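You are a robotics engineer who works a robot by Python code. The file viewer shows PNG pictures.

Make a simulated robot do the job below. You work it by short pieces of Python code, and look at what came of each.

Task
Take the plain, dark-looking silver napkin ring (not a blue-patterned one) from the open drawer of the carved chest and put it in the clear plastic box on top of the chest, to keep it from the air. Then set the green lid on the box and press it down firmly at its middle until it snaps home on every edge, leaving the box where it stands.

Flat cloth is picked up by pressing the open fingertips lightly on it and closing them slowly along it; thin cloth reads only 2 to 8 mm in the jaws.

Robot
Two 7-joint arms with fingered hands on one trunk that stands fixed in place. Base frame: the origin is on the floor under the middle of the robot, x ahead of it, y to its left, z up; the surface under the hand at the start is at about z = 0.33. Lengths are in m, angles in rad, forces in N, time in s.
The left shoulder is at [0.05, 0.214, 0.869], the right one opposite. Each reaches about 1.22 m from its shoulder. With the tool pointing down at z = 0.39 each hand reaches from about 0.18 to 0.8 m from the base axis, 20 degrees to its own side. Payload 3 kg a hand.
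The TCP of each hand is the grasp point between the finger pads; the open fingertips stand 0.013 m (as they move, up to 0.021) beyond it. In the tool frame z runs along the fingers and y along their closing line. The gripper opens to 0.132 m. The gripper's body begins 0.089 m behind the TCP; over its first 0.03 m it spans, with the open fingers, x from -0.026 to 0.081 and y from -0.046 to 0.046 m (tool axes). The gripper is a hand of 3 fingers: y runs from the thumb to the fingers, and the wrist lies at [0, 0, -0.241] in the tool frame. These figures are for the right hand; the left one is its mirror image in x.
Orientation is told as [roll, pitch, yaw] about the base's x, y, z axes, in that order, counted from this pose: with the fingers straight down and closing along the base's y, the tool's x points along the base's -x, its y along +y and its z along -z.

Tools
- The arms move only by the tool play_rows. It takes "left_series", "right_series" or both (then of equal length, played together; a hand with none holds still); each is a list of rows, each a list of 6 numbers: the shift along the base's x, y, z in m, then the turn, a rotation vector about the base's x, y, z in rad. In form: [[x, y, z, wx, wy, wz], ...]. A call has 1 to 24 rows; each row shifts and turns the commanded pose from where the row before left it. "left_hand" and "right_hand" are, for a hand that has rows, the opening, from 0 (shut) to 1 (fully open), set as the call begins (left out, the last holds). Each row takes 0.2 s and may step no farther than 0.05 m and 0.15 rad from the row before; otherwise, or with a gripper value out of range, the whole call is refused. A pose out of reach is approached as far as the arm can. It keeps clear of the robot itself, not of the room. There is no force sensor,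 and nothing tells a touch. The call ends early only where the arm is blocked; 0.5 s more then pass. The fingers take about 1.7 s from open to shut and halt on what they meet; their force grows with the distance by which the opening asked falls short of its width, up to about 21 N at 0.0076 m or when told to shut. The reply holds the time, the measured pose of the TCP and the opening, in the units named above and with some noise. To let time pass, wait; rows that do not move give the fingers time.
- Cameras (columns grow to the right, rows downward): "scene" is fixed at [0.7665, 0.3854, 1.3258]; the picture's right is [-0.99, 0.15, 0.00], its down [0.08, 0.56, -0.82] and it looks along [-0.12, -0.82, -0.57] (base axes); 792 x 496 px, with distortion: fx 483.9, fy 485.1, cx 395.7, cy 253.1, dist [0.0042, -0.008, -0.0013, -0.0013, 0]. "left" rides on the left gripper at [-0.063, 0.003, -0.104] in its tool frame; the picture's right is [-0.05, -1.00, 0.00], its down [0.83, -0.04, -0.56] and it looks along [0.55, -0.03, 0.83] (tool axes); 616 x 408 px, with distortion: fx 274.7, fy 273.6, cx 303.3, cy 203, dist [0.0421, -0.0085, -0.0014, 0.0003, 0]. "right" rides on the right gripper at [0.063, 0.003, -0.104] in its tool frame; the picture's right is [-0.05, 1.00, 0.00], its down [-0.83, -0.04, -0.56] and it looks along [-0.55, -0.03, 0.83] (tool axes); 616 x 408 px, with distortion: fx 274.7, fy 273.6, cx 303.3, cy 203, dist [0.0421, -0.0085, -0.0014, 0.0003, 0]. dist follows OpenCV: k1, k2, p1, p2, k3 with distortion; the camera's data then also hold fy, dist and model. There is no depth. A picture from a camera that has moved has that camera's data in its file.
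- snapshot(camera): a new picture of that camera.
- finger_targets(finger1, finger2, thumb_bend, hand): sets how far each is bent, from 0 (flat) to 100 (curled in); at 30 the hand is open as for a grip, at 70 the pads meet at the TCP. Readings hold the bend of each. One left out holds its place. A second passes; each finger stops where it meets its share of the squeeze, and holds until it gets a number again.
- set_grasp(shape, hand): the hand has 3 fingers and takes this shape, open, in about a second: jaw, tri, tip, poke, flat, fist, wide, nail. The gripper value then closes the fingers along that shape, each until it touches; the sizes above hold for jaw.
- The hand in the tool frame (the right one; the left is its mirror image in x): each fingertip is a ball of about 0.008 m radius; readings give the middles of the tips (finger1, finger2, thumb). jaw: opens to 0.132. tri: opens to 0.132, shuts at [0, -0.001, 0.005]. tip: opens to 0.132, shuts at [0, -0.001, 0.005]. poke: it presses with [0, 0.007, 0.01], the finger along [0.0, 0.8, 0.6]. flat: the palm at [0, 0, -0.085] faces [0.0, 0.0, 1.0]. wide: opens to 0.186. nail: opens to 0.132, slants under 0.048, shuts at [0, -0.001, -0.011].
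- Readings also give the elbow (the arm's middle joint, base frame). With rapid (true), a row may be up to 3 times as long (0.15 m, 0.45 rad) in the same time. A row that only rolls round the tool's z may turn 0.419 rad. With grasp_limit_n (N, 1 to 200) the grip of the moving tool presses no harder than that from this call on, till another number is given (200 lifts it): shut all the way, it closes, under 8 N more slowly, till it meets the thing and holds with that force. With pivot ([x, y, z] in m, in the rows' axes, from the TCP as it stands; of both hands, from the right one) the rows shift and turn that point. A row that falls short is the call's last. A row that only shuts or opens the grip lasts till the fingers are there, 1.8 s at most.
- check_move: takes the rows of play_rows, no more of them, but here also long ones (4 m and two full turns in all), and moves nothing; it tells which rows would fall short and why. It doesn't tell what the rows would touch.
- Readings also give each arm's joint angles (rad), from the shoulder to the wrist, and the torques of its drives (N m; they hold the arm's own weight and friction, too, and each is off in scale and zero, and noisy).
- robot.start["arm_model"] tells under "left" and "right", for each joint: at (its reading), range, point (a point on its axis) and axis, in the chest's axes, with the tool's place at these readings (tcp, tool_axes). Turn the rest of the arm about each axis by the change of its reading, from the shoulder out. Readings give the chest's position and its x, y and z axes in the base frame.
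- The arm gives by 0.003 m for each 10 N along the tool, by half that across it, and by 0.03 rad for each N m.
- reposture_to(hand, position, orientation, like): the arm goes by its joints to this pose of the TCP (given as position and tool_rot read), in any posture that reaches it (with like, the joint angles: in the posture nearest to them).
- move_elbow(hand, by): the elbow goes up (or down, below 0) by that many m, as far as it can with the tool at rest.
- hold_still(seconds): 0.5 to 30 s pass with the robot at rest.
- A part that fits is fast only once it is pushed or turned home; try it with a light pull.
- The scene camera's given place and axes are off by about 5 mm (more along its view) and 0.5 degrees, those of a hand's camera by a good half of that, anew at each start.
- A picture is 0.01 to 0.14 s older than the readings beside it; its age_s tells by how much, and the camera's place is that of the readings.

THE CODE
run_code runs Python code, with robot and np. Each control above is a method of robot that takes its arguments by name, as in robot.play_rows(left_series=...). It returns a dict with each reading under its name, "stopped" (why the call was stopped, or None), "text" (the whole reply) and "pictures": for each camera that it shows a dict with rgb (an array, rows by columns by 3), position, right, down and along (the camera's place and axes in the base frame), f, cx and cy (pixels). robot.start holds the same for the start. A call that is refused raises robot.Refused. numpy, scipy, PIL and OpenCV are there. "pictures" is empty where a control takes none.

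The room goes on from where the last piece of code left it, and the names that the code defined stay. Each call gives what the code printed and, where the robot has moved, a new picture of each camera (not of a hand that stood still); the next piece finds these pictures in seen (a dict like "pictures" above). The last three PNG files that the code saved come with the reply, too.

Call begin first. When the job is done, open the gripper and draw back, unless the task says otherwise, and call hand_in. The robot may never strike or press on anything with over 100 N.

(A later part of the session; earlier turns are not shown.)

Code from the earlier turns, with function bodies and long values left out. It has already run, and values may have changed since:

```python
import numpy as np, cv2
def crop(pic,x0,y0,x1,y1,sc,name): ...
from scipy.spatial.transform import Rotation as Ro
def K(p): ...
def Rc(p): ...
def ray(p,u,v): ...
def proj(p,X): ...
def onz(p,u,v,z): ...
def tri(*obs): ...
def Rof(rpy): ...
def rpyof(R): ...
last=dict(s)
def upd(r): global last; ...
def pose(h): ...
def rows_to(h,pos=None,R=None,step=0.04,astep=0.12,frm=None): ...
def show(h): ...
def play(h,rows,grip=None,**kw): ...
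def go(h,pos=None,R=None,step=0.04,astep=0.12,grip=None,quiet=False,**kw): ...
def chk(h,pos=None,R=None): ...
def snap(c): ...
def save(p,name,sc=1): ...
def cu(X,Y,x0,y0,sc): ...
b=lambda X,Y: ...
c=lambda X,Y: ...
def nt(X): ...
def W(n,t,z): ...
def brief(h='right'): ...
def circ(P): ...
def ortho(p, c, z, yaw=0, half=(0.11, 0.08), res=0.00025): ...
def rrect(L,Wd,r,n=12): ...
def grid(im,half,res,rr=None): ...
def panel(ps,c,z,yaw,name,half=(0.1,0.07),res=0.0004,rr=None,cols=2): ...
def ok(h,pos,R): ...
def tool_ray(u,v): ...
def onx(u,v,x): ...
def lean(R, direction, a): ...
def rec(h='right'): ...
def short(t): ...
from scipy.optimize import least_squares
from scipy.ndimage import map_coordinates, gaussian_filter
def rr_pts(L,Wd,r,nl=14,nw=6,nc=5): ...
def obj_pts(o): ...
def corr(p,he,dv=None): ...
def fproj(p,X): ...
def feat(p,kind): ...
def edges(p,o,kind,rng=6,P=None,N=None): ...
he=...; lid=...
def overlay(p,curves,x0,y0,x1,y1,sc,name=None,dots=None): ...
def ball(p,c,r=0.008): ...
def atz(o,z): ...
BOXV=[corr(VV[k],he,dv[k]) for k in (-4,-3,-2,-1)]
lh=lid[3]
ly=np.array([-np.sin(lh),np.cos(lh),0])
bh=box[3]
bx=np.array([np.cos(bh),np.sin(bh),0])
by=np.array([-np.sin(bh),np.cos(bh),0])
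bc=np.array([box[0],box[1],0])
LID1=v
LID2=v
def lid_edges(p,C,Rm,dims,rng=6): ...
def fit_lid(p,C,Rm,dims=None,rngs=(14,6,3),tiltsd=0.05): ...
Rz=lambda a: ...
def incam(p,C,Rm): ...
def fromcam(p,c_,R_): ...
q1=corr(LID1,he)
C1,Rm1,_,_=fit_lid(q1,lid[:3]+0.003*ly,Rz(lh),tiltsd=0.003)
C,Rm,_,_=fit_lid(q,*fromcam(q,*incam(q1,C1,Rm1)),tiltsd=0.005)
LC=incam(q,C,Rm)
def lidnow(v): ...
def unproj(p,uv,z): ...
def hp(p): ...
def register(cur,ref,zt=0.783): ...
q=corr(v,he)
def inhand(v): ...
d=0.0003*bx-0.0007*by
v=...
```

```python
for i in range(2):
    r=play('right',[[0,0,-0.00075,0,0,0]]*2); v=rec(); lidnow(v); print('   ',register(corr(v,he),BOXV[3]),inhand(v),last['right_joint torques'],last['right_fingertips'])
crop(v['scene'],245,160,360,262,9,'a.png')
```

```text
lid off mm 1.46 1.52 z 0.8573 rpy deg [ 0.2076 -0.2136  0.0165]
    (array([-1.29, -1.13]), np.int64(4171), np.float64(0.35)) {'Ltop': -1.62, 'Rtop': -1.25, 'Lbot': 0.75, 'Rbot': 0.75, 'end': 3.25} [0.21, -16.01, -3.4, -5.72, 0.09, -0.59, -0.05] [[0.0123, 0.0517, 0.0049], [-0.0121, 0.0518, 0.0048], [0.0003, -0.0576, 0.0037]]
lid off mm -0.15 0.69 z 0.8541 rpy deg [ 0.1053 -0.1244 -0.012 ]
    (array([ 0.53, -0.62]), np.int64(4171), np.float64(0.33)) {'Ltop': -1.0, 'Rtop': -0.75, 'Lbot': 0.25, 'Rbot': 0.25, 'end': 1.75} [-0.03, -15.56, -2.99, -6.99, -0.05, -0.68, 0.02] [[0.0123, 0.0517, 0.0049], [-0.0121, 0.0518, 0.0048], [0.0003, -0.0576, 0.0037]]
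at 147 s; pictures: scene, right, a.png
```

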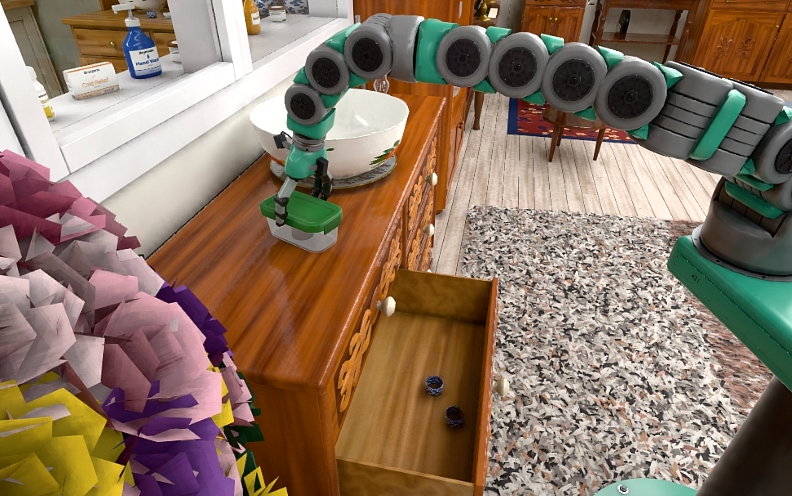

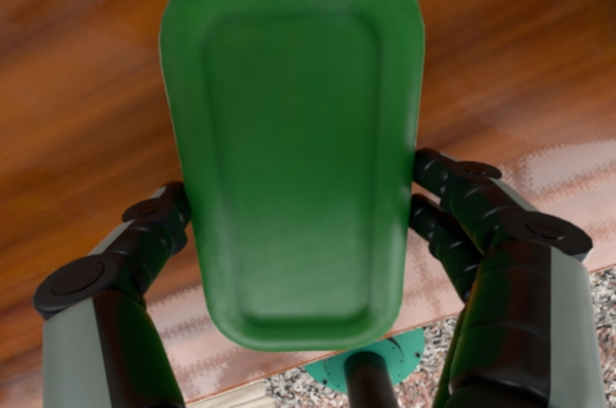

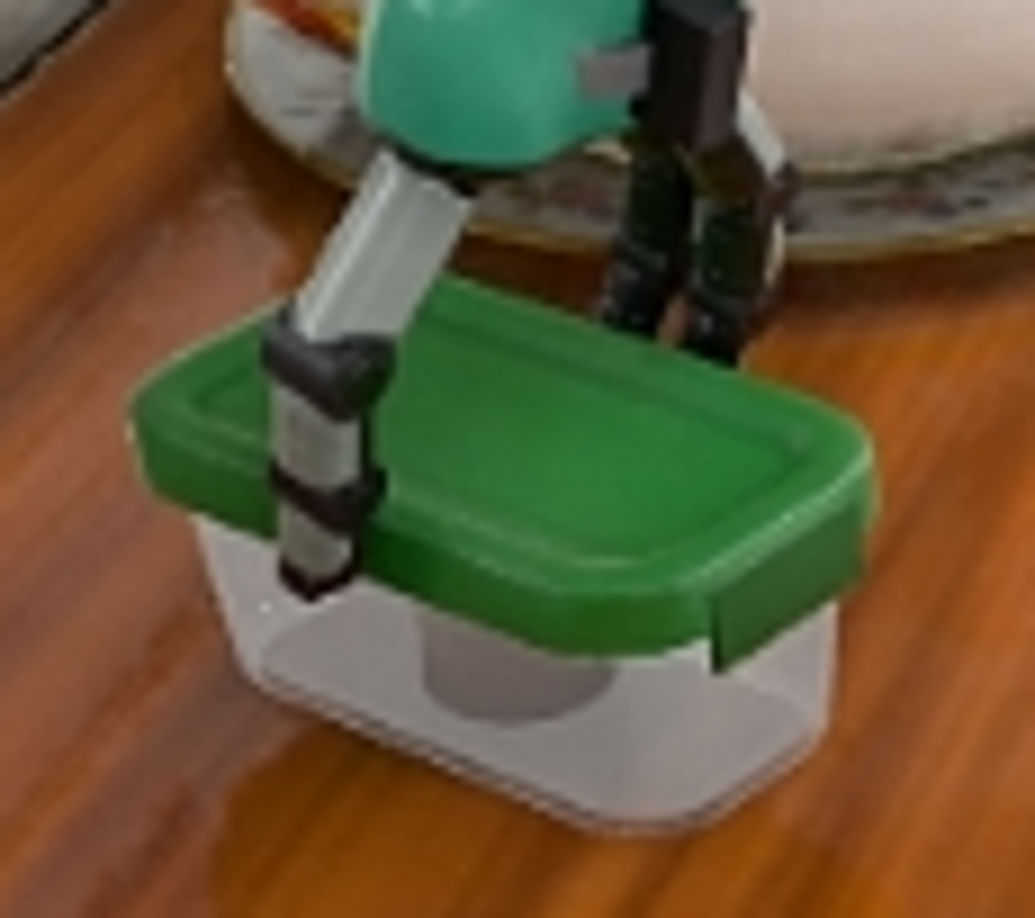

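```python
for i in range(2):
    r=play('right',[[0,0,-0.00075,0,0,0]]*2); v=rec(); lidnow(v); print('   ',register(corr(v,he),BOXV[3]),inhand(v),last['right_joint torques'],last['right_fingertips'])
crop(v['scene'],245,160,360,262,9,'a.png')
```

```text
lid off mm 0.83 -0.69 z 0.8521 rpy deg [ 0.0906 -0.2601 -0.039 ]
    (array([-0.89,  0.31]), np.int64(4171), np.float64(0.35)) {'Ltop': -0.75, 'Rtop': -0.5, 'Lbot': 0.25, 'Rbot': 0.25, 'end': 1.0} [0.72, -16.35, -2.95, -6.52, 0.08, -0.59, -0.02] [[0.0123, 0.0517, 0.0049], [-0.0121, 0.0518, 0.0048], [0.0003, -0.0576, 0.0037]]
lid off mm -1.51 -0.16 z 0.8501 rpy deg [ 0.1586 -0.2824 -0.0531]
    (array([ 1.58, -0.47]), np.int64(4171), np.float64(0.36)) {'Ltop': -0.75, 'Rtop': -0.5, 'Lbot': 0.25, 'Rbot': 0.25, 'end': 1.0} [0.36, -15.47, -2.83, -6.18, 0.06, -0.38, 0.0] [[0.0123, 0.0517, 0.0049], [-0.0121, 0.0518, 0.0048], [0.0003, -0.0576, 0.0037]]
at 149 s; pictures: scene, right, a.png
```

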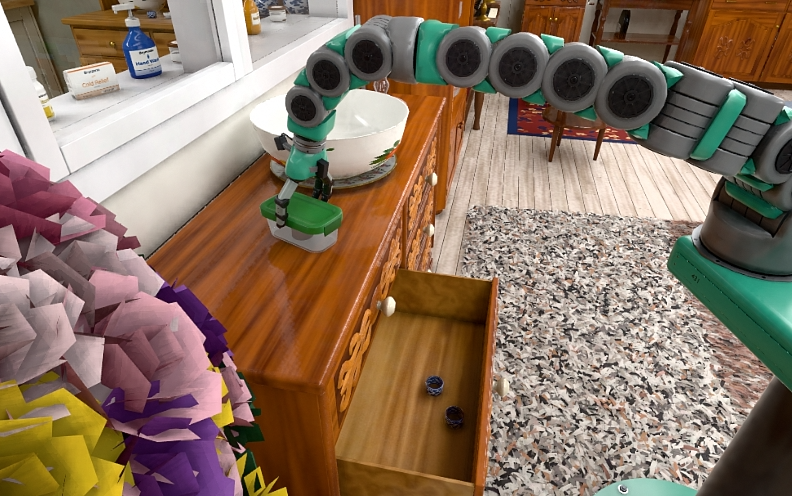

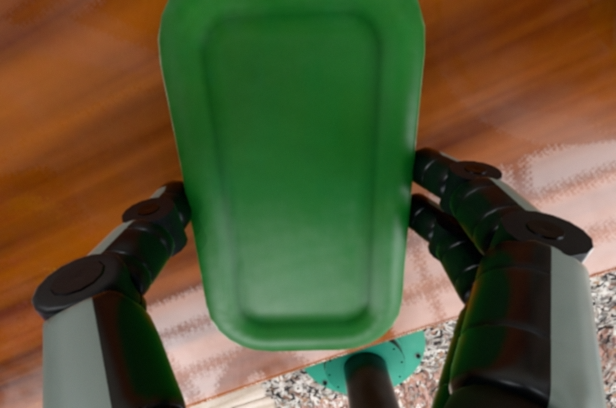

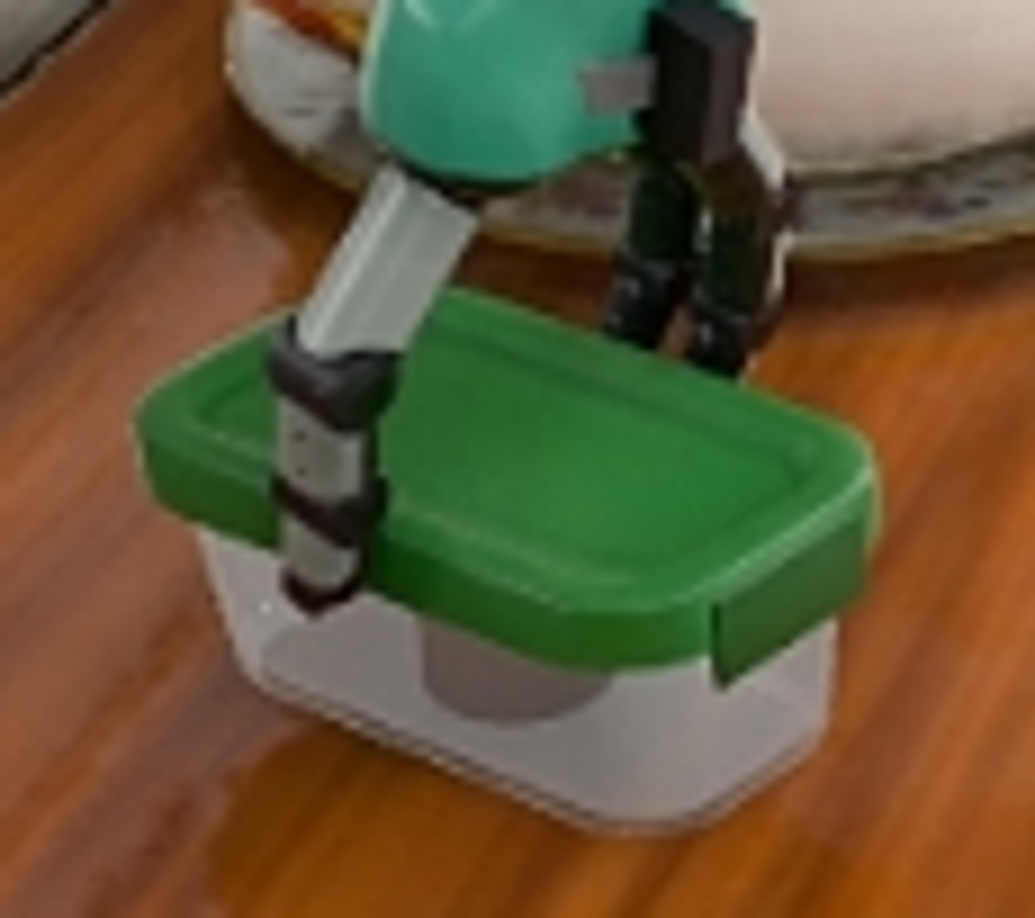

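```python
r=play('right',[[0,0,-0.00075,0,0,0]]*2); v=rec(); lidnow(v); print('   ',inhand(v),last['right_joint torques'],last['right_fingertips'])
r=play('right',[[0,0,0,0,0,0]]*5,grip=0.92); v=rec(); brief(); print(inhand(v))
q=corr(v,he); C,Rm,n_,cost=fit_lid(q,*fromcam(q,*LC),rngs=(6,3),tiltsd=0.01); print(C,(C-bc)@bx,(C-bc)@by,np.degrees(Ro.from_matrix(Rz(-bh)@Rm).as_euler('xyz')),incam(q,C,Rm)[0])
crop(v['scene'],245,160,360,262,9,'a.png')
```

```text
lid off mm -0.47 -0.64 z 0.8496 rpy deg [ 0.1098 -0.252   0.045 ]
    {'Ltop': -0.75, 'Rtop': -0.5, 'Lbot': 0.0, 'Rbot': 0.0, 'end': 1.0} [0.11, -15.88, -2.64, -6.1, 0.02, -0.44, 0.02] [[0.0123, 0.0517, 0.0049], [-0.0121, 0.0518, 0.0048], [0.0003, -0.0576, 0.0037]]
[ 0.8267 -0.4958  0.8453] [0.    0.253 2.406] [-0.084  0.424  0.262  0.061 -0.227  0.449  1.894] t 151.7 w 0.1211
{'Ltop': -3.0, 'Rtop': -2.75, 'Lbot': -2.5, 'Rbot': -2.25, 'end': -4.0}
[ 0.8282 -0.4943  0.8472] -0.00046627593962163234 -0.0005393634229122129 [-0.0966 -0.2393  0.059 ] [-0.0025 -0.002   0.1236]
at 152 s; pictures: scene, right, a.png
```

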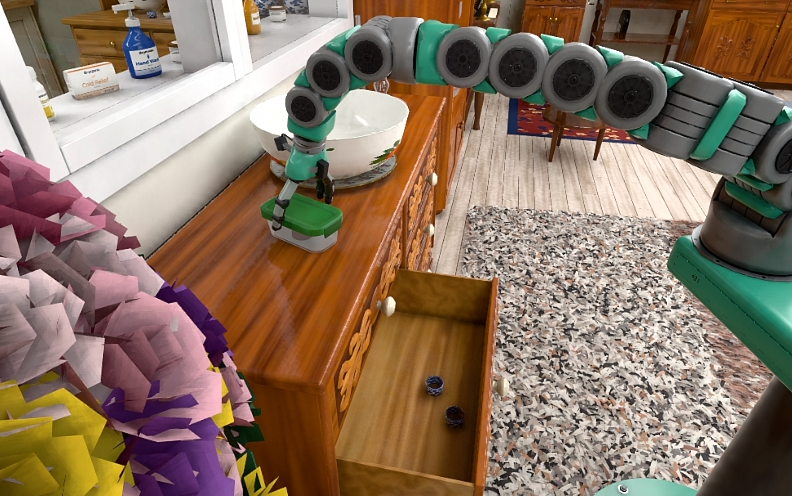

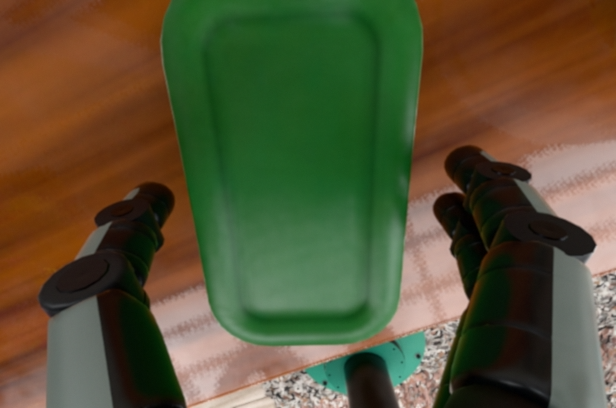

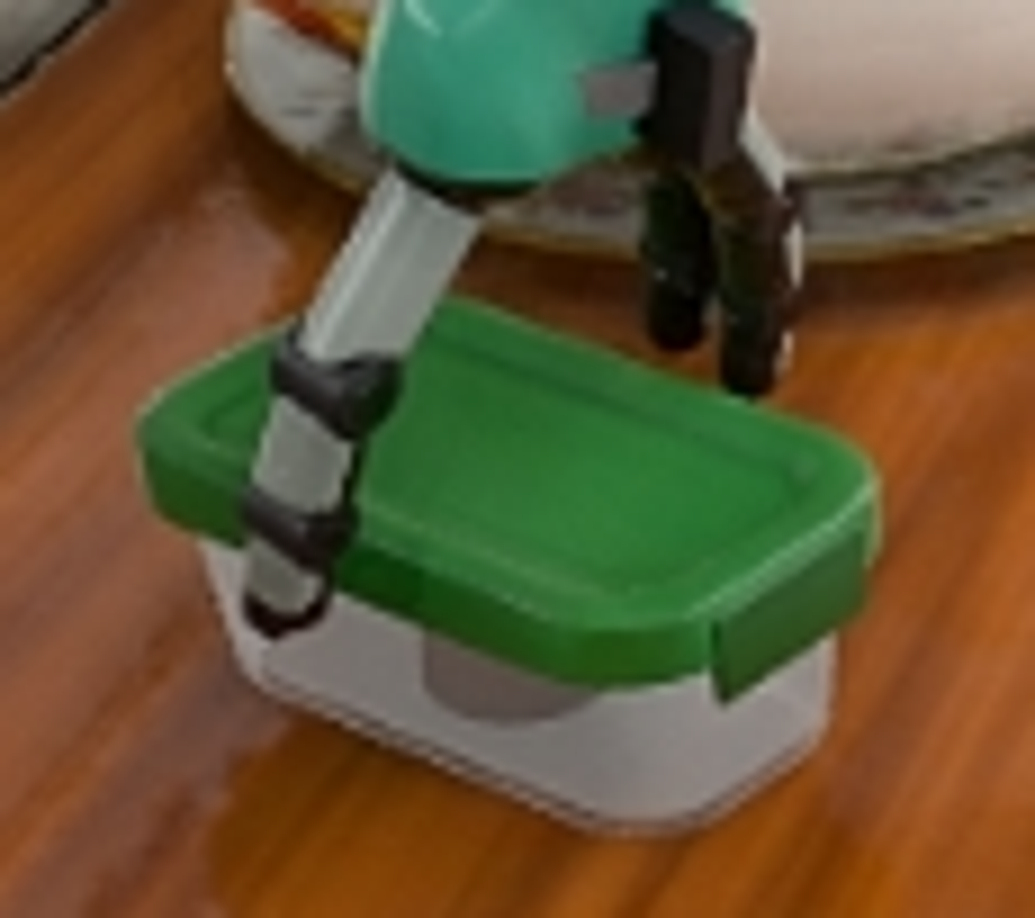

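```python
r=play('right',[[0,0,0.003,0,0,0]]*20); brief(); v=rec(); PRE=v
q=corr(v,he); C,Rm,n_,cost=fit_lid(q,C,Rm,rngs=(6,3),tiltsd=0.01); print(C,(C-bc)@bx,(C-bc)@by,np.degrees(Ro.from_matrix(Rz(-bh)@Rm).as_euler('xyz')))
CL,RL=C,Rm
r=upd(robot.set_grasp(shape='fist',hand='right')); show('right'); print(last['right_fingertips'])
v=rec(); PREF=v
SPRE=[snap('scene') for i in range(3)]
crop(v['scene'],245,120,360,262,7,'a.png'); save(v,'b.png',1.5)
```

```text
[ 0.8272 -0.4953  0.9058] [0.    0.253 2.406] [-0.068  0.419  0.243  0.023 -0.223  0.506  1.876] t 156.1 w 0.1211
[ 0.8291 -0.4944  0.8474] 0.00022770534304922854 -8.05933844550534e-05 [-0.2417 -0.1212  0.0045]
right pos [0.8274, -0.4953, 0.9059] rot [0.0, 0.253, 2.406] w 0.0 bend [100.0, 100.0, 88.0] 
  q [-0.068, 0.419, 0.243, 0.023, -0.223, 0.506, 1.876] tau [0.66, -15.39, -3.14, -5.15, 0.09, -0.54, -0.04] elbow [0.5481, -0.3395, 1.1925]
[[0.012, -0.035, -0.0747], [-0.012, -0.0357, -0.0733], [0.0002, 0.0056, -0.0035]]
at 158 s; pictures: scene, right, a.png, b.png
```

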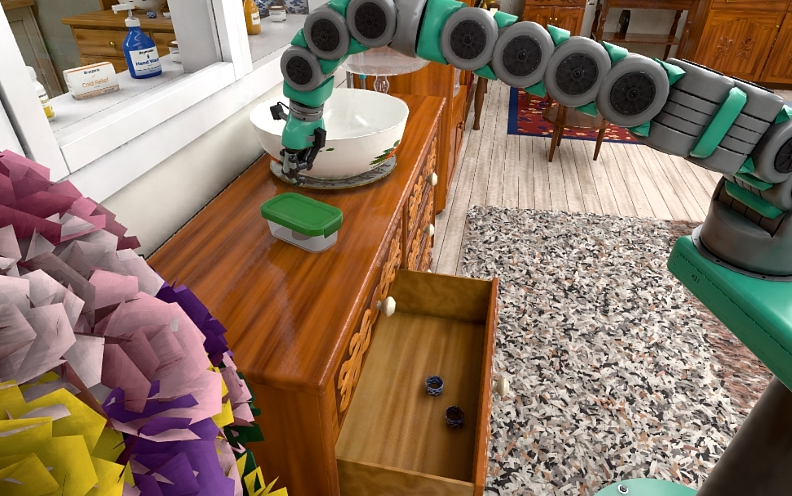

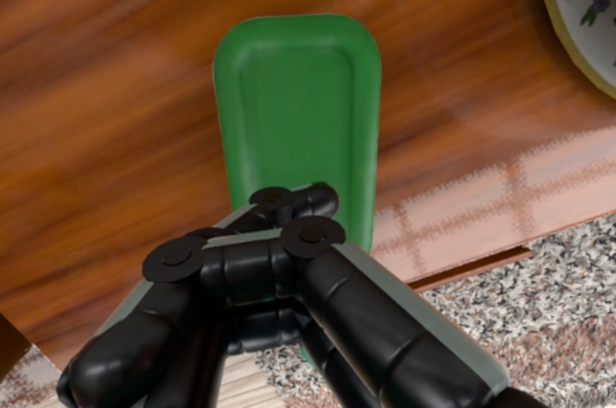

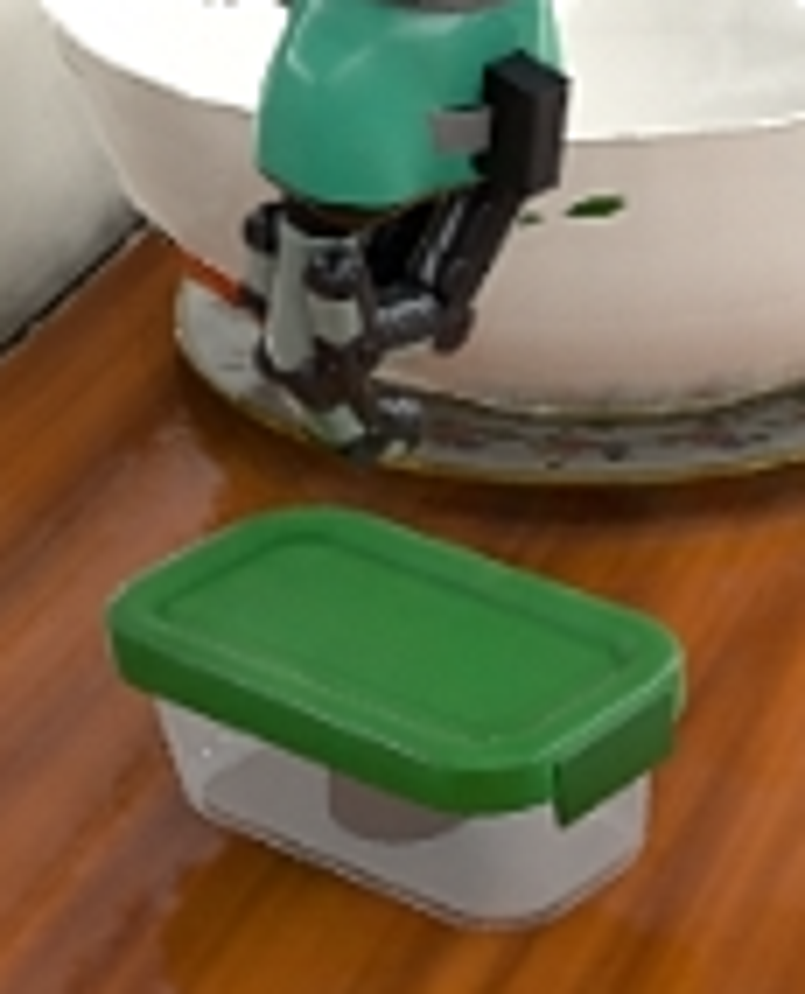

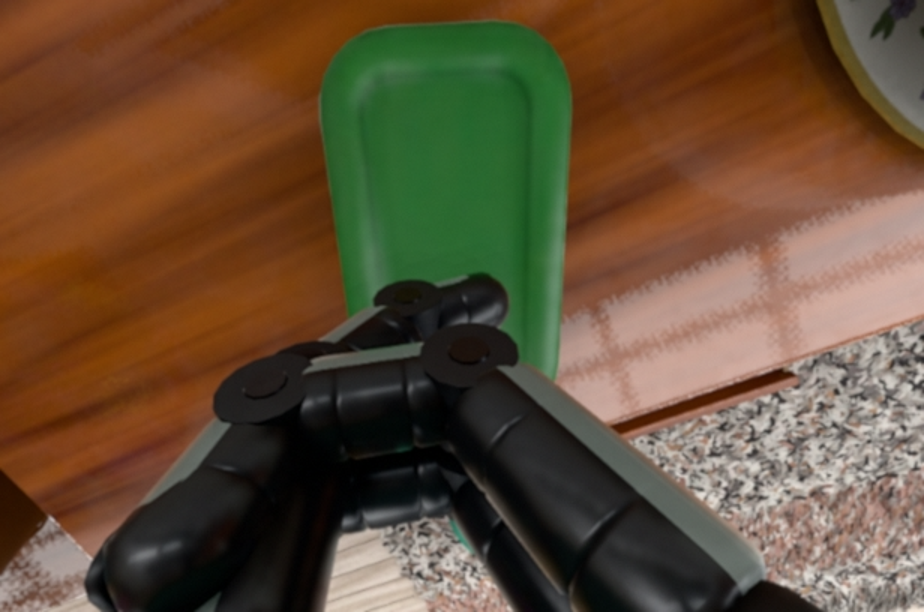

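```python
Rp=Rof([0,0.2,bh+np.pi])
off=Rp@np.array([0,0.003,-0.0035]); pc=np.array([CL[0]-off[0],CL[1]-off[1],0])
print(ok('right',pc+[0,0,0.82],Rp))
r=go('right',pc+[0,0,0.875],Rp,step=0.003,astep=0.01)
r=go('right',pc+[0,0,0.858],Rp,step=0.002)
def greenpos(p):
    # sub-pixel rows of the lid's lower edge (near side, near corner, tab) and of the box's bottom edge in the scene picture
    a=np.asarray(p['rgb']).astype(float);g=a[...,1]-0.5*(a[...,0]+a[...,2]);out=[]
    for cols,r0,r1 in (((264,270),212,226),((300,312),229,242),((326,334),226,242)):
        vals=[]
        for u in range(*cols):
            pr=g[r0:r1,u];hi=np.median(pr[:3]);lo=np.median(pr[-3:]);vals.append(r0+np.sum(np.clip((pr-lo)/(hi-lo),0,1)))
        out.append(np.mean(vals))
    b=a[...,2]-0.3*a[...,0];vals=[]
    for u in range(304,322):
        pr=b[246:257,u];hi=np.median(pr[:2]);lo=np.median(pr[-3:]);vals.append(246+np.sum(np.clip((pr-lo)/(hi-lo),0,1)))
    return np.array(out+[np.mean(vals)])
G0=np.mean([greenpos(p) for p in SPRE],0); print(G0,[greenpos(p)-G0 for p in SPRE])
cmdz=0.858
def step(dz,n=2):
    global cmdz
    r=play('right',[[0,0,dz/n,0,0,0]]*n); cmdz+=dz
    sc=snap('scene'); p=np.array(last['right_position'])
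    print('cmd %.4f z %.4f'%(cmdz,p[2]),'xy mm',((p-pc)@bx*1e3).round(1),((p-pc)@by*1e3).round(1),'tau',last['right_joint torques'],'thumb',last['right_fingertips'][2],'px',(greenpos(sc)-G0).round(2)); return sc
for i in range(6): sc=step(-0.002)
crop(sc,245,140,360,262,8,'a.png')
```

```text
every row is in reach
right pos [0.8316, -0.4941, 0.8753] rot [0.001, 0.202, 2.401] w 0.0 bend [100.0, 100.0, 88.0] 
  q [-0.024, 0.464, 0.22, -0.026, -0.141, 0.548, 1.873] tau [0.48, -16.46, -1.77, -4.53, 0.14, -0.43, 0.03] elbow [0.5634, -0.3465, 1.1525]
right pos [0.8313, -0.4916, 0.8573] rot [0.001, 0.202, 2.401] w 0.0 bend [100.0, 100.0, 88.0] 
  q [-0.042, 0.463, 0.23, -0.007, -0.147, 0.525, 1.874] tau [-0.12, -15.56, -1.64, -6.34, 0.07, -0.13, -0.02] elbow [0.5633, -0.3435, 1.1445]
[219.2999 234.8615 234.9672 251.3199] [array([-0.0224, -0.0166,  0.0134,  0.0117]), array([ 0.0148,  0.0134, -0.028 , -0.0111]), array([ 0.0077,  0.0033,  0.0146, -0.0006])]
cmd 0.8560 z 0.8549 xy mm -0.8 1.1 tau [0.05, -15.98, -1.43, -5.89, 0.15, -0.34, -0.04] thumb [-0.0005, 0.0054, -0.0041] px [-0.07 -0.03 -0.03 -0.04]
cmd 0.8540 z 0.8525 xy mm -0.7 1.2 tau [0.83, -16.9, -1.13, -5.93, 0.13, -0.41, 0.02] thumb [-0.0005, 0.0054, -0.0041] px [-0.02 -0.03 -0.07 -0.03]
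cmd 0.8520 z 0.8516 xy mm 0.0 -0.2 tau [-0.53, -15.79, -1.79, -7.05, 0.07, -0.21, -0.07] thumb [-0.0005, 0.0054, -0.0041] px [-0.05 -0.04  0.03 -0.01]
cmd 0.8500 z 0.8504 xy mm -0.6 -0.7 tau [-0.02, -16.26, -1.2, -6.04, 0.07, -0.45, -0.07] thumb [-0.0005, 0.0054, -0.0041] px [ 0.05 -0.02  0.02 -0.03]
cmd 0.8480 z 0.8474 xy mm -0.2 -0.8 tau [0.25, -15.64, -1.31, -5.82, 0.04, -0.23, -0.05] thumb [-0.0005, 0.0054, -0.0041] px [-0.   -0.09  0.05 -0.05]
cmd 0.8460 z 0.8464 xy mm -0.6 1.0 tau [1.0, -10.84, -0.19, 1.24, 0.02, 1.77, -0.02] thumb [0.0005, 0.0077, -0.0061] px [-0.1  -0.07  0.02 -0.08]
at 166 s; pictures: scene, right, a.png
```

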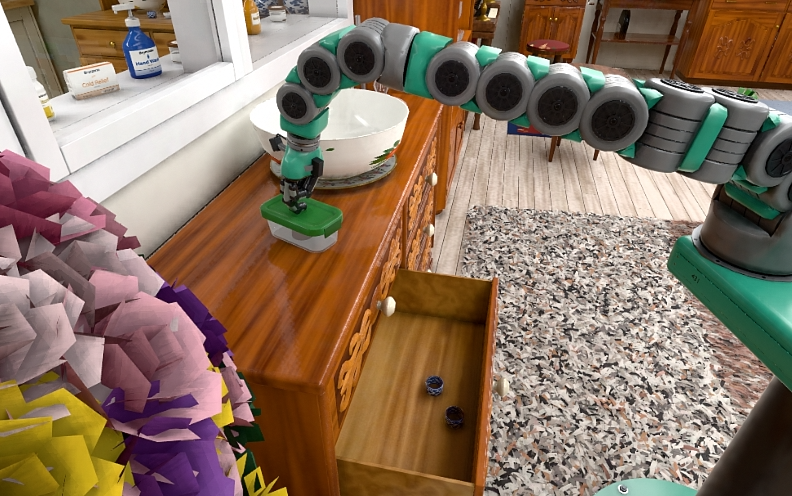

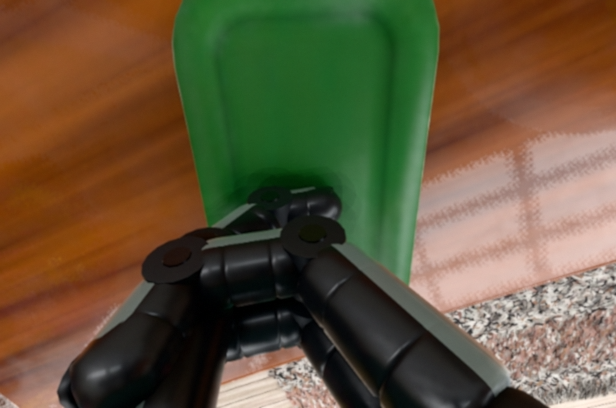

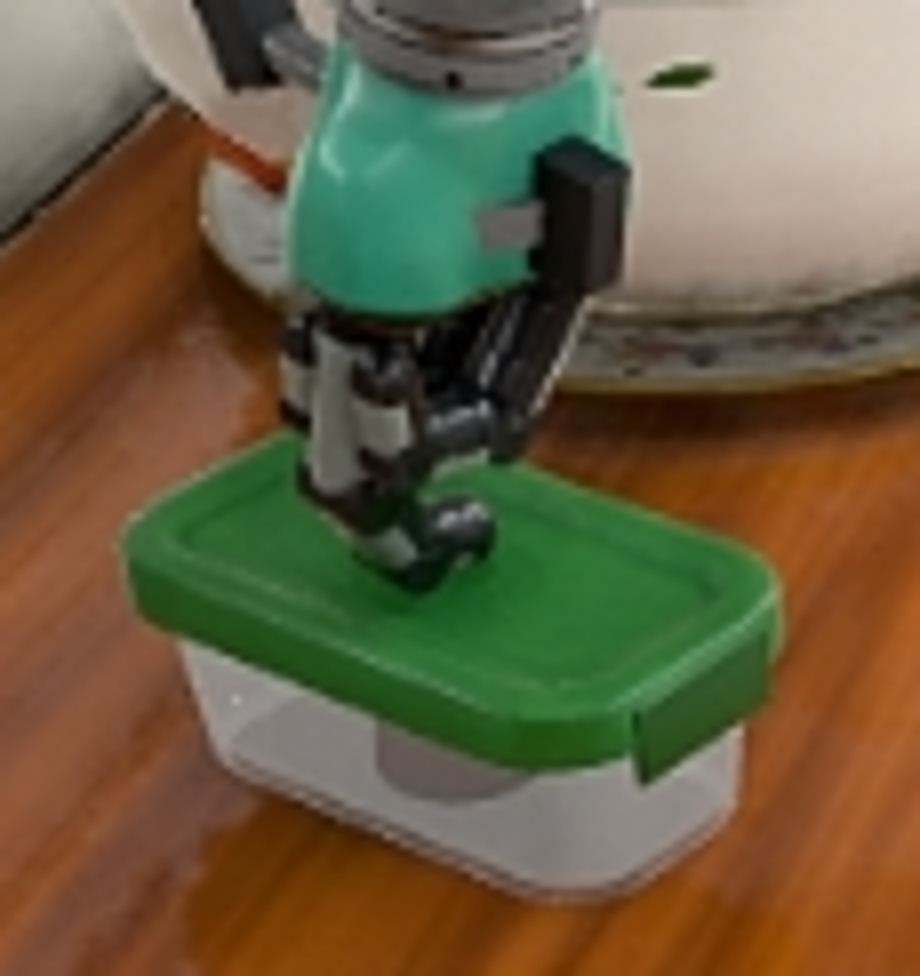

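```python
for i in range(4): sc=step(-0.002)
crop(sc,245,140,360,262,8,'a.png')
```

```text
cmd 0.8440 z 0.8465 xy mm 0.6 0.8 tau [1.09, -6.55, 0.57, 6.91, 0.03, 3.5, 0.0] thumb [-0.0005, 0.0074, -0.0078] px [-0.06 -0.1   0.1  -0.07]
cmd 0.8420 z 0.8467 xy mm 0.7 0.7 tau [2.06, 0.8, 2.62, 13.88, -0.18, 3.83, -0.07] thumb [-0.0005, 0.0074, -0.0078] px [-0.1  -0.09  0.01 -0.11]
cmd 0.8400 z 0.8464 xy mm 0.9 1.1 tau [1.72, 5.09, 2.49, 19.46, 0.02, 4.37, -0.04] thumb [-0.0005, 0.0074, -0.0078] px [-0.02 -0.06 -0.04 -0.09]
cmd 0.8380 z 0.8464 xy mm 0.9 1.3 tau [1.6, 12.3, 2.46, 27.7, 0.05, 6.17, -0.02] thumb [-0.0005, 0.0074, -0.0078] px [-0.13 -0.09 -0.09 -0.09]
at 169 s; pictures: scene, a.png
```

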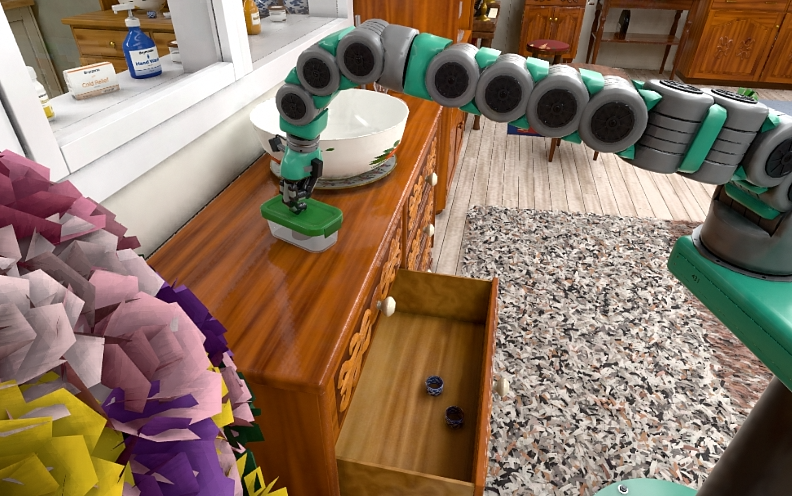

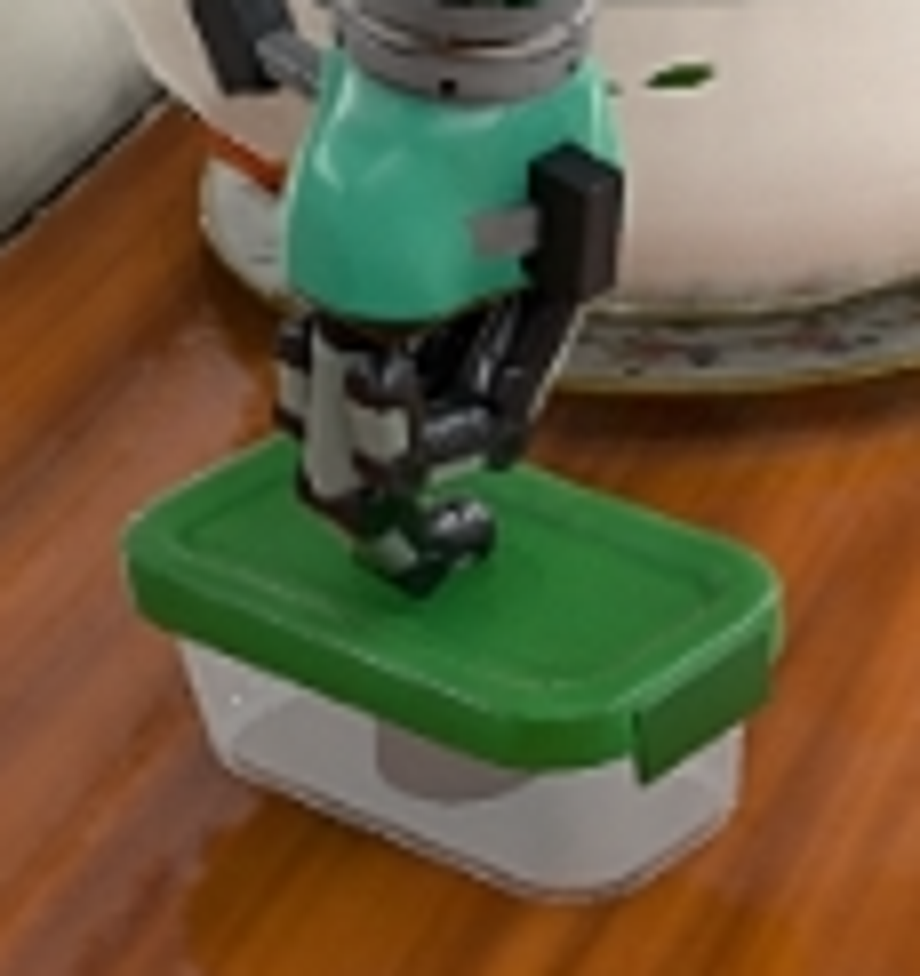

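```python
for i in range(4):
    sc=step(-0.0015)
    if (greenpos(sc)-G0)[:3].mean()>0.3: print('dropped'); break
crop(sc,245,140,360,262,8,'a.png')
```

```text
cmd 0.8365 z 0.8456 xy mm 0.6 2.2 tau [0.53, 18.77, 0.86, 36.79, 0.68, 8.56, -0.1] thumb [-0.0005, 0.0074, -0.0078] px [-0.02 -0.08  0.   -0.1 ]
cmd 0.8350 z 0.8456 xy mm 0.6 2.5 tau [-0.46, 22.34, 0.03, 40.58, 0.89, 8.59, 0.06] thumb [-0.0005, 0.0074, -0.0078] px [-0.06 -0.03 -0.1  -0.06]
cmd 0.8335 z 0.8458 xy mm 0.4 2.1 tau [-0.91, 29.34, 0.18, 50.43, 1.01, 12.91, 0.01] thumb [-0.0005, 0.0074, -0.0078] px [-0.14 -0.04 -0.09 -0.07]
cmd 0.8320 z 0.8453 xy mm 0.6 2.1 tau [0.1, 33.11, 0.23, 53.93, 1.17, 11.3, 0.02] thumb [-0.0005, 0.0074, -0.0078] px [-0.04 -0.07  0.02 -0.05]
at 172 s; pictures: scene, a.png
```

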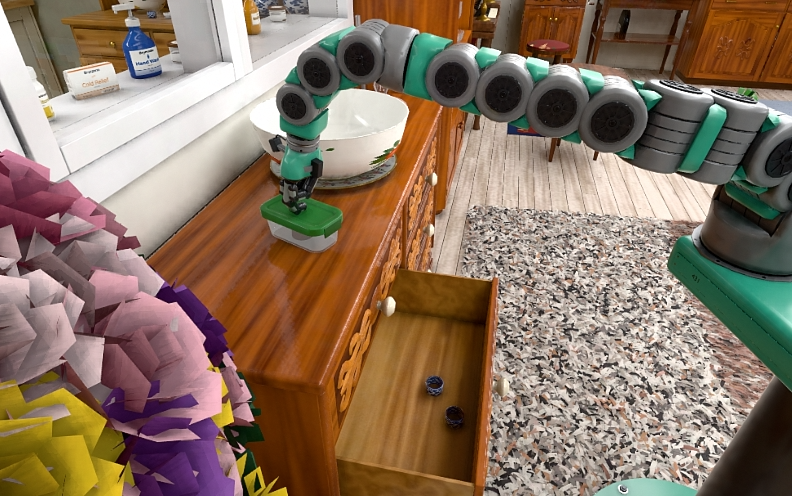

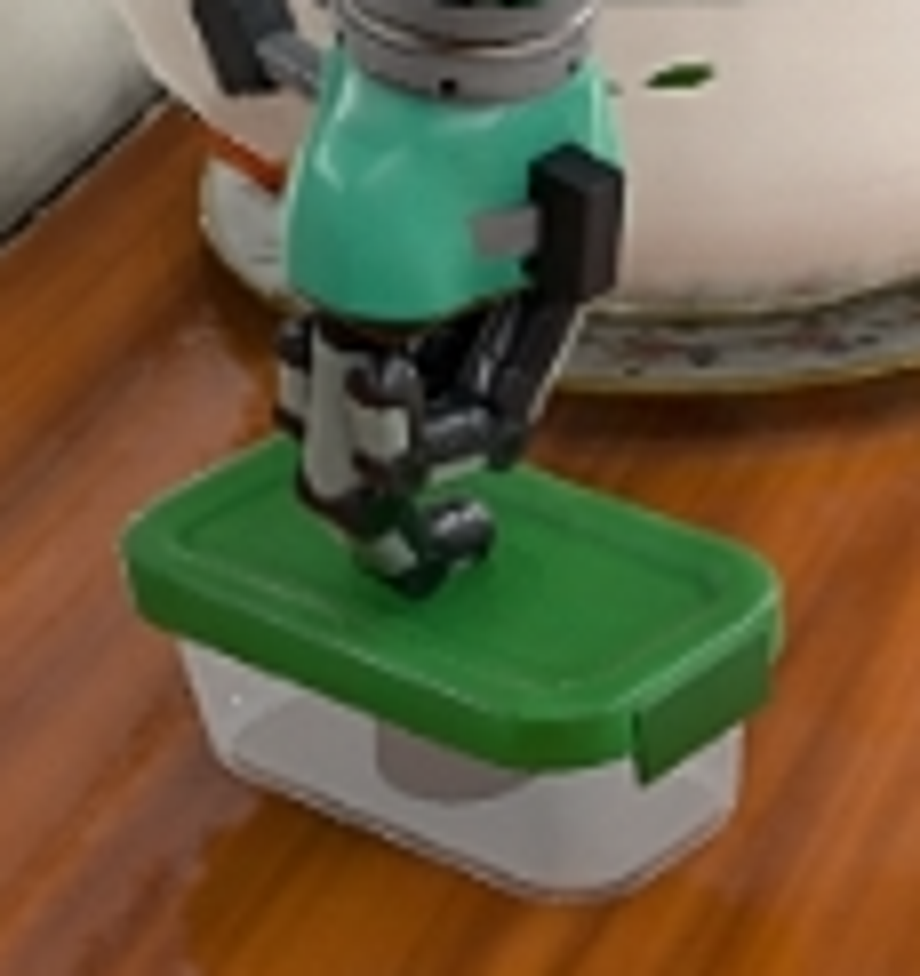

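```python
vp=rec(); print(last['right_position'],last['right_tool_rot'])
crop(vp,200,150,400,290,6,'a.png')
r=play('right',[[0,0,0.002,0,0,0]]*12); cmdz+=0.024; show('right'); print(last['right_fingertips'])
v=rec(); print(greenpos(v['scene'])-G0)
def onx2(p,u,w,x):
    q=corr(p,he);o,d=ray(q,u,w);o=p['R'].T@(o-p['tcp']);d=p['R'].T@d;return o+d*(x-o[0])/d[0]
print('knuckle pressed',onx2(vp,269,197,0.009),'free',onx2(PREF,271,197,0.009),'tip free',onx2(PREF,320,199,0.0))
```

```text
[0.8335, -0.4915, 0.8453] [-0.002, 0.199, 2.402]
right pos [0.8319, -0.4921, 0.8549] rot [-0.003, 0.195, 2.402] w 0.0 bend [100.0, 100.0, 35.0] 
  q [-0.04, 0.466, 0.232, -0.01, -0.136, 0.527, 1.871] tau [0.29, -14.83, -1.06, -4.57, 0.13, -0.07, 0.03] elbow [0.5634, -0.3486, 1.1475]
[[0.0114, -0.0335, -0.0773], [-0.0116, -0.0346, -0.0788], [0.0009, -0.001, -0.0001]]
[ 2.2986  2.0104 -0.5699  1.7409]
knuckle pressed [ 0.009  -0.0116 -0.0136] free [ 0.009  -0.0115 -0.0135] tip free [ 0.      0.0083 -0.0024]
at 175 s; pictures: scene, right, a.png
```

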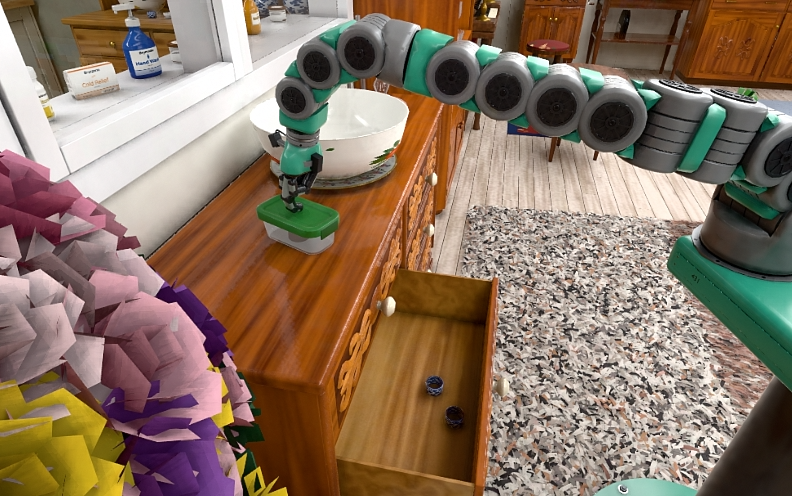

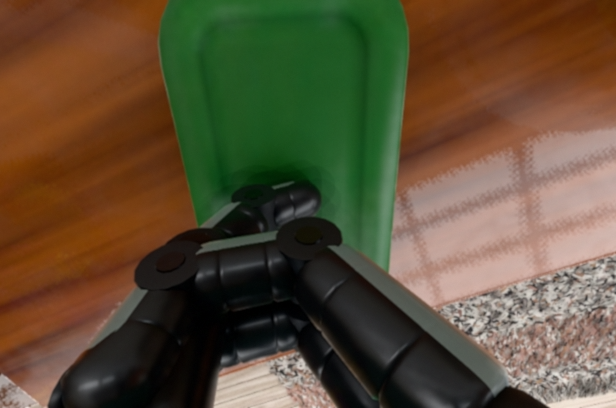

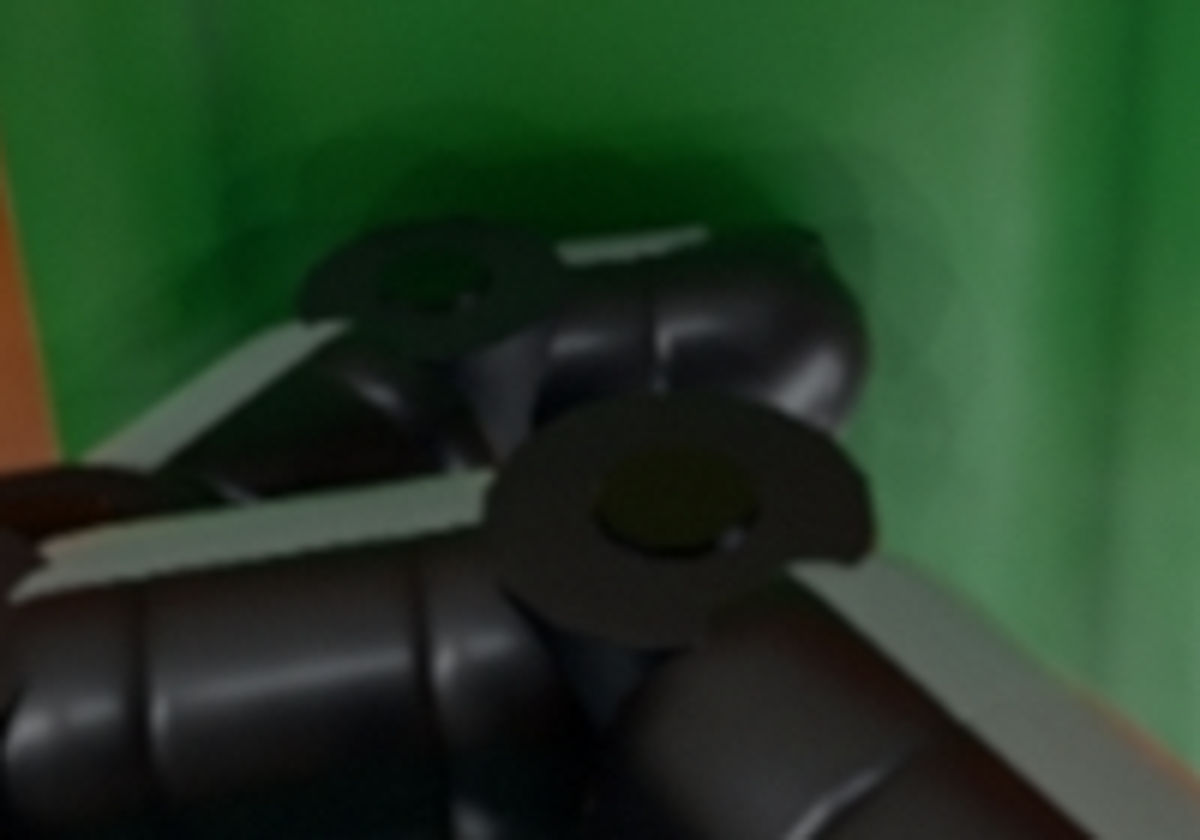

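```python
r=play('right',[[0,0,0.003,0,0,0]]*16); show('right'); print(last['right_fingertips'])
r=upd(robot.set_grasp(shape='jaw',hand='right')); 
v=rec(); q=corr(v,he)
C,Rm,n_,cost=fit_lid(q,CL+0.009*by,RL,rngs=(14,8,4,3),tiltsd=0.01); print(C,(C-bc)@bx,(C-bc)@by,np.degrees(Ro.from_matrix(Rz(-bh)@Rm).as_euler('xyz')),n_,cost)
crop(v['scene'],245,160,360,262,9,'a.png')
```

```text
right pos [0.8334, -0.4914, 0.902] rot [-0.003, 0.195, 2.4] w 0.0 bend [100.0, 100.0, 87.0] 
  q [0.061, 0.452, 0.161, -0.023, -0.134, 0.559, 1.902] tau [0.02, -16.12, -0.51, -6.59, 0.09, -0.37, -0.01] elbow [0.5596, -0.3531, 1.1717]
[[0.0114, -0.0335, -0.0773], [-0.0116, -0.0346, -0.0788], [-0.0005, 0.0047, -0.0052]]
[ 0.8363 -0.4881  0.8464] 0.001306427101813049 0.009416545833800511 [-0.4037 -0.3541  0.1251] 53 4.113389128297754
at 180 s; pictures: scene, right, a.png
```

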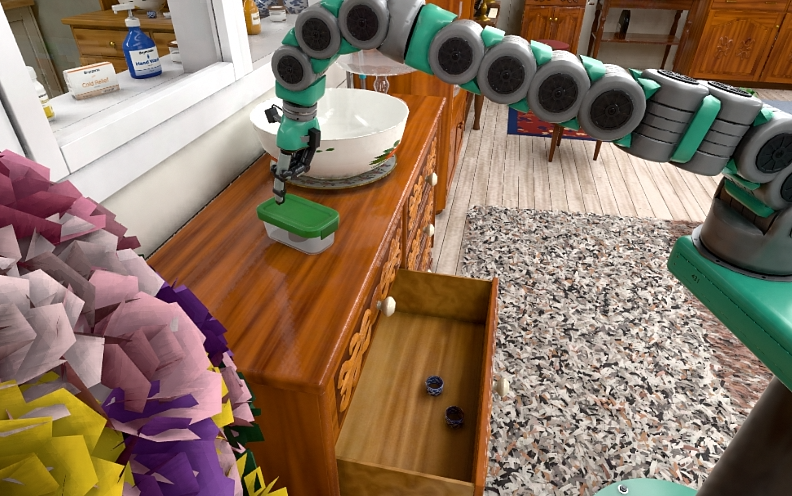

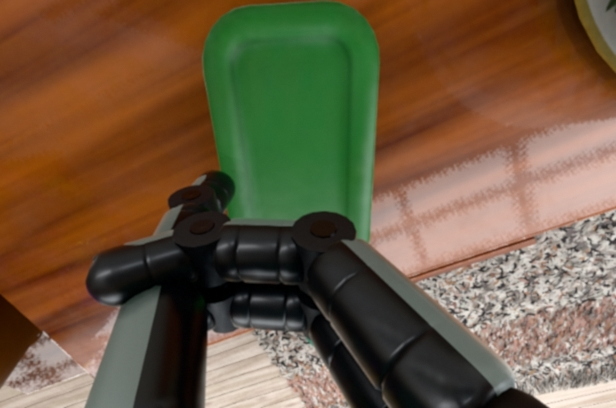

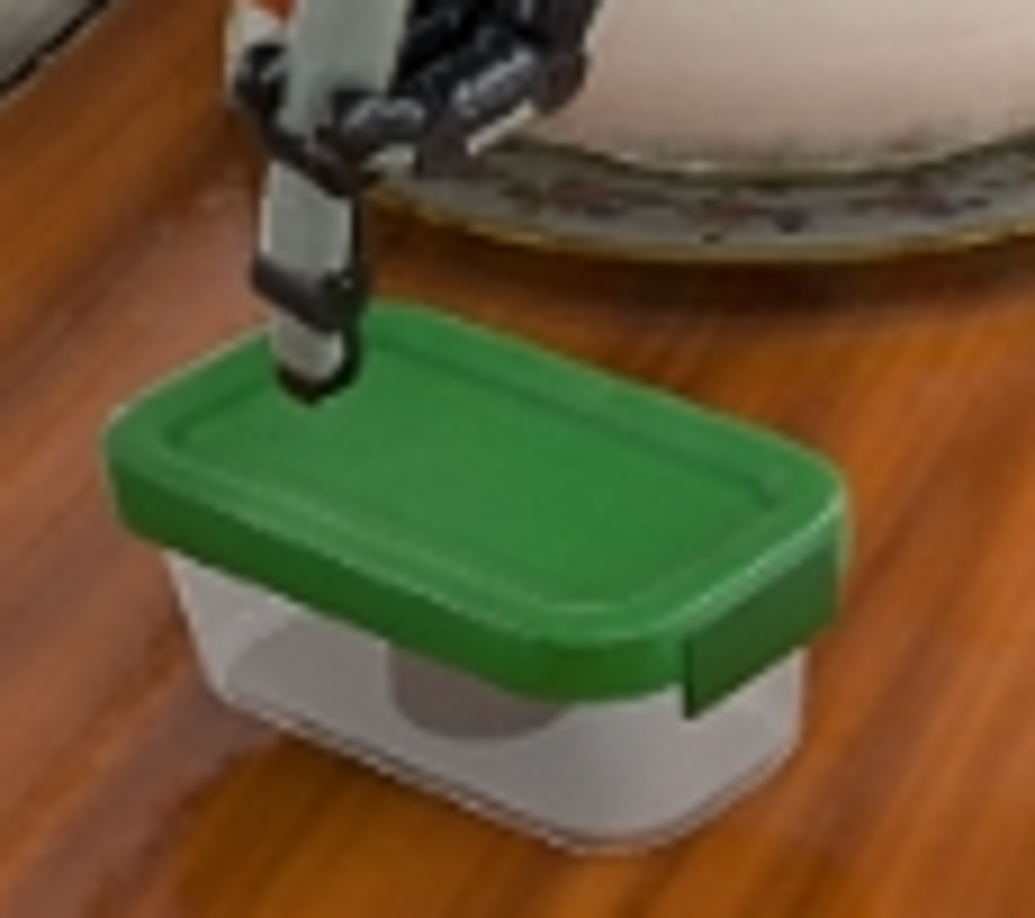

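```python
show('right'); print(last['right_fingertips'],last['right_shape'])
r=upd(robot.hold_still(seconds=2)); show('right'); print(last['right_fingertips'])
v=rec(); save(v,'a.png',1.5); crop(v['scene'],245,110,360,262,7,'b.png')
```

```text
right pos [0.8334, -0.4917, 0.9021] rot [-0.003, 0.195, 2.4] w 0.0579 bend [100.0, 100.0, 29.0] 
  q [0.063, 0.452, 0.161, -0.024, -0.133, 0.562, 1.901] tau [0.34, -16.2, -1.03, -6.0, 0.1, -0.32, -0.05] elbow [0.5633, -0.3538, 1.1722]
[[0.0119, -0.0478, -0.0512], [-0.0121, -0.0481, -0.0511], [0.0002, -0.0421, 0.0133]] jaw
right pos [0.8334, -0.4917, 0.9021] rot [-0.003, 0.195, 2.4] w 0.0579 bend [100.0, 100.0, 29.0] 
  q [0.063, 0.452, 0.161, -0.024, -0.133, 0.56, 1.901] tau [0.31, -15.84, -1.47, -5.87, 0.08, -0.33, -0.01] elbow [0.5633, -0.3538, 1.1722]
[[0.0121, -0.0482, -0.0512], [-0.0122, -0.0483, -0.0509], [-0.0003, -0.0452, 0.0131]]
at 184 s; pictures: scene, a.png, b.png
```

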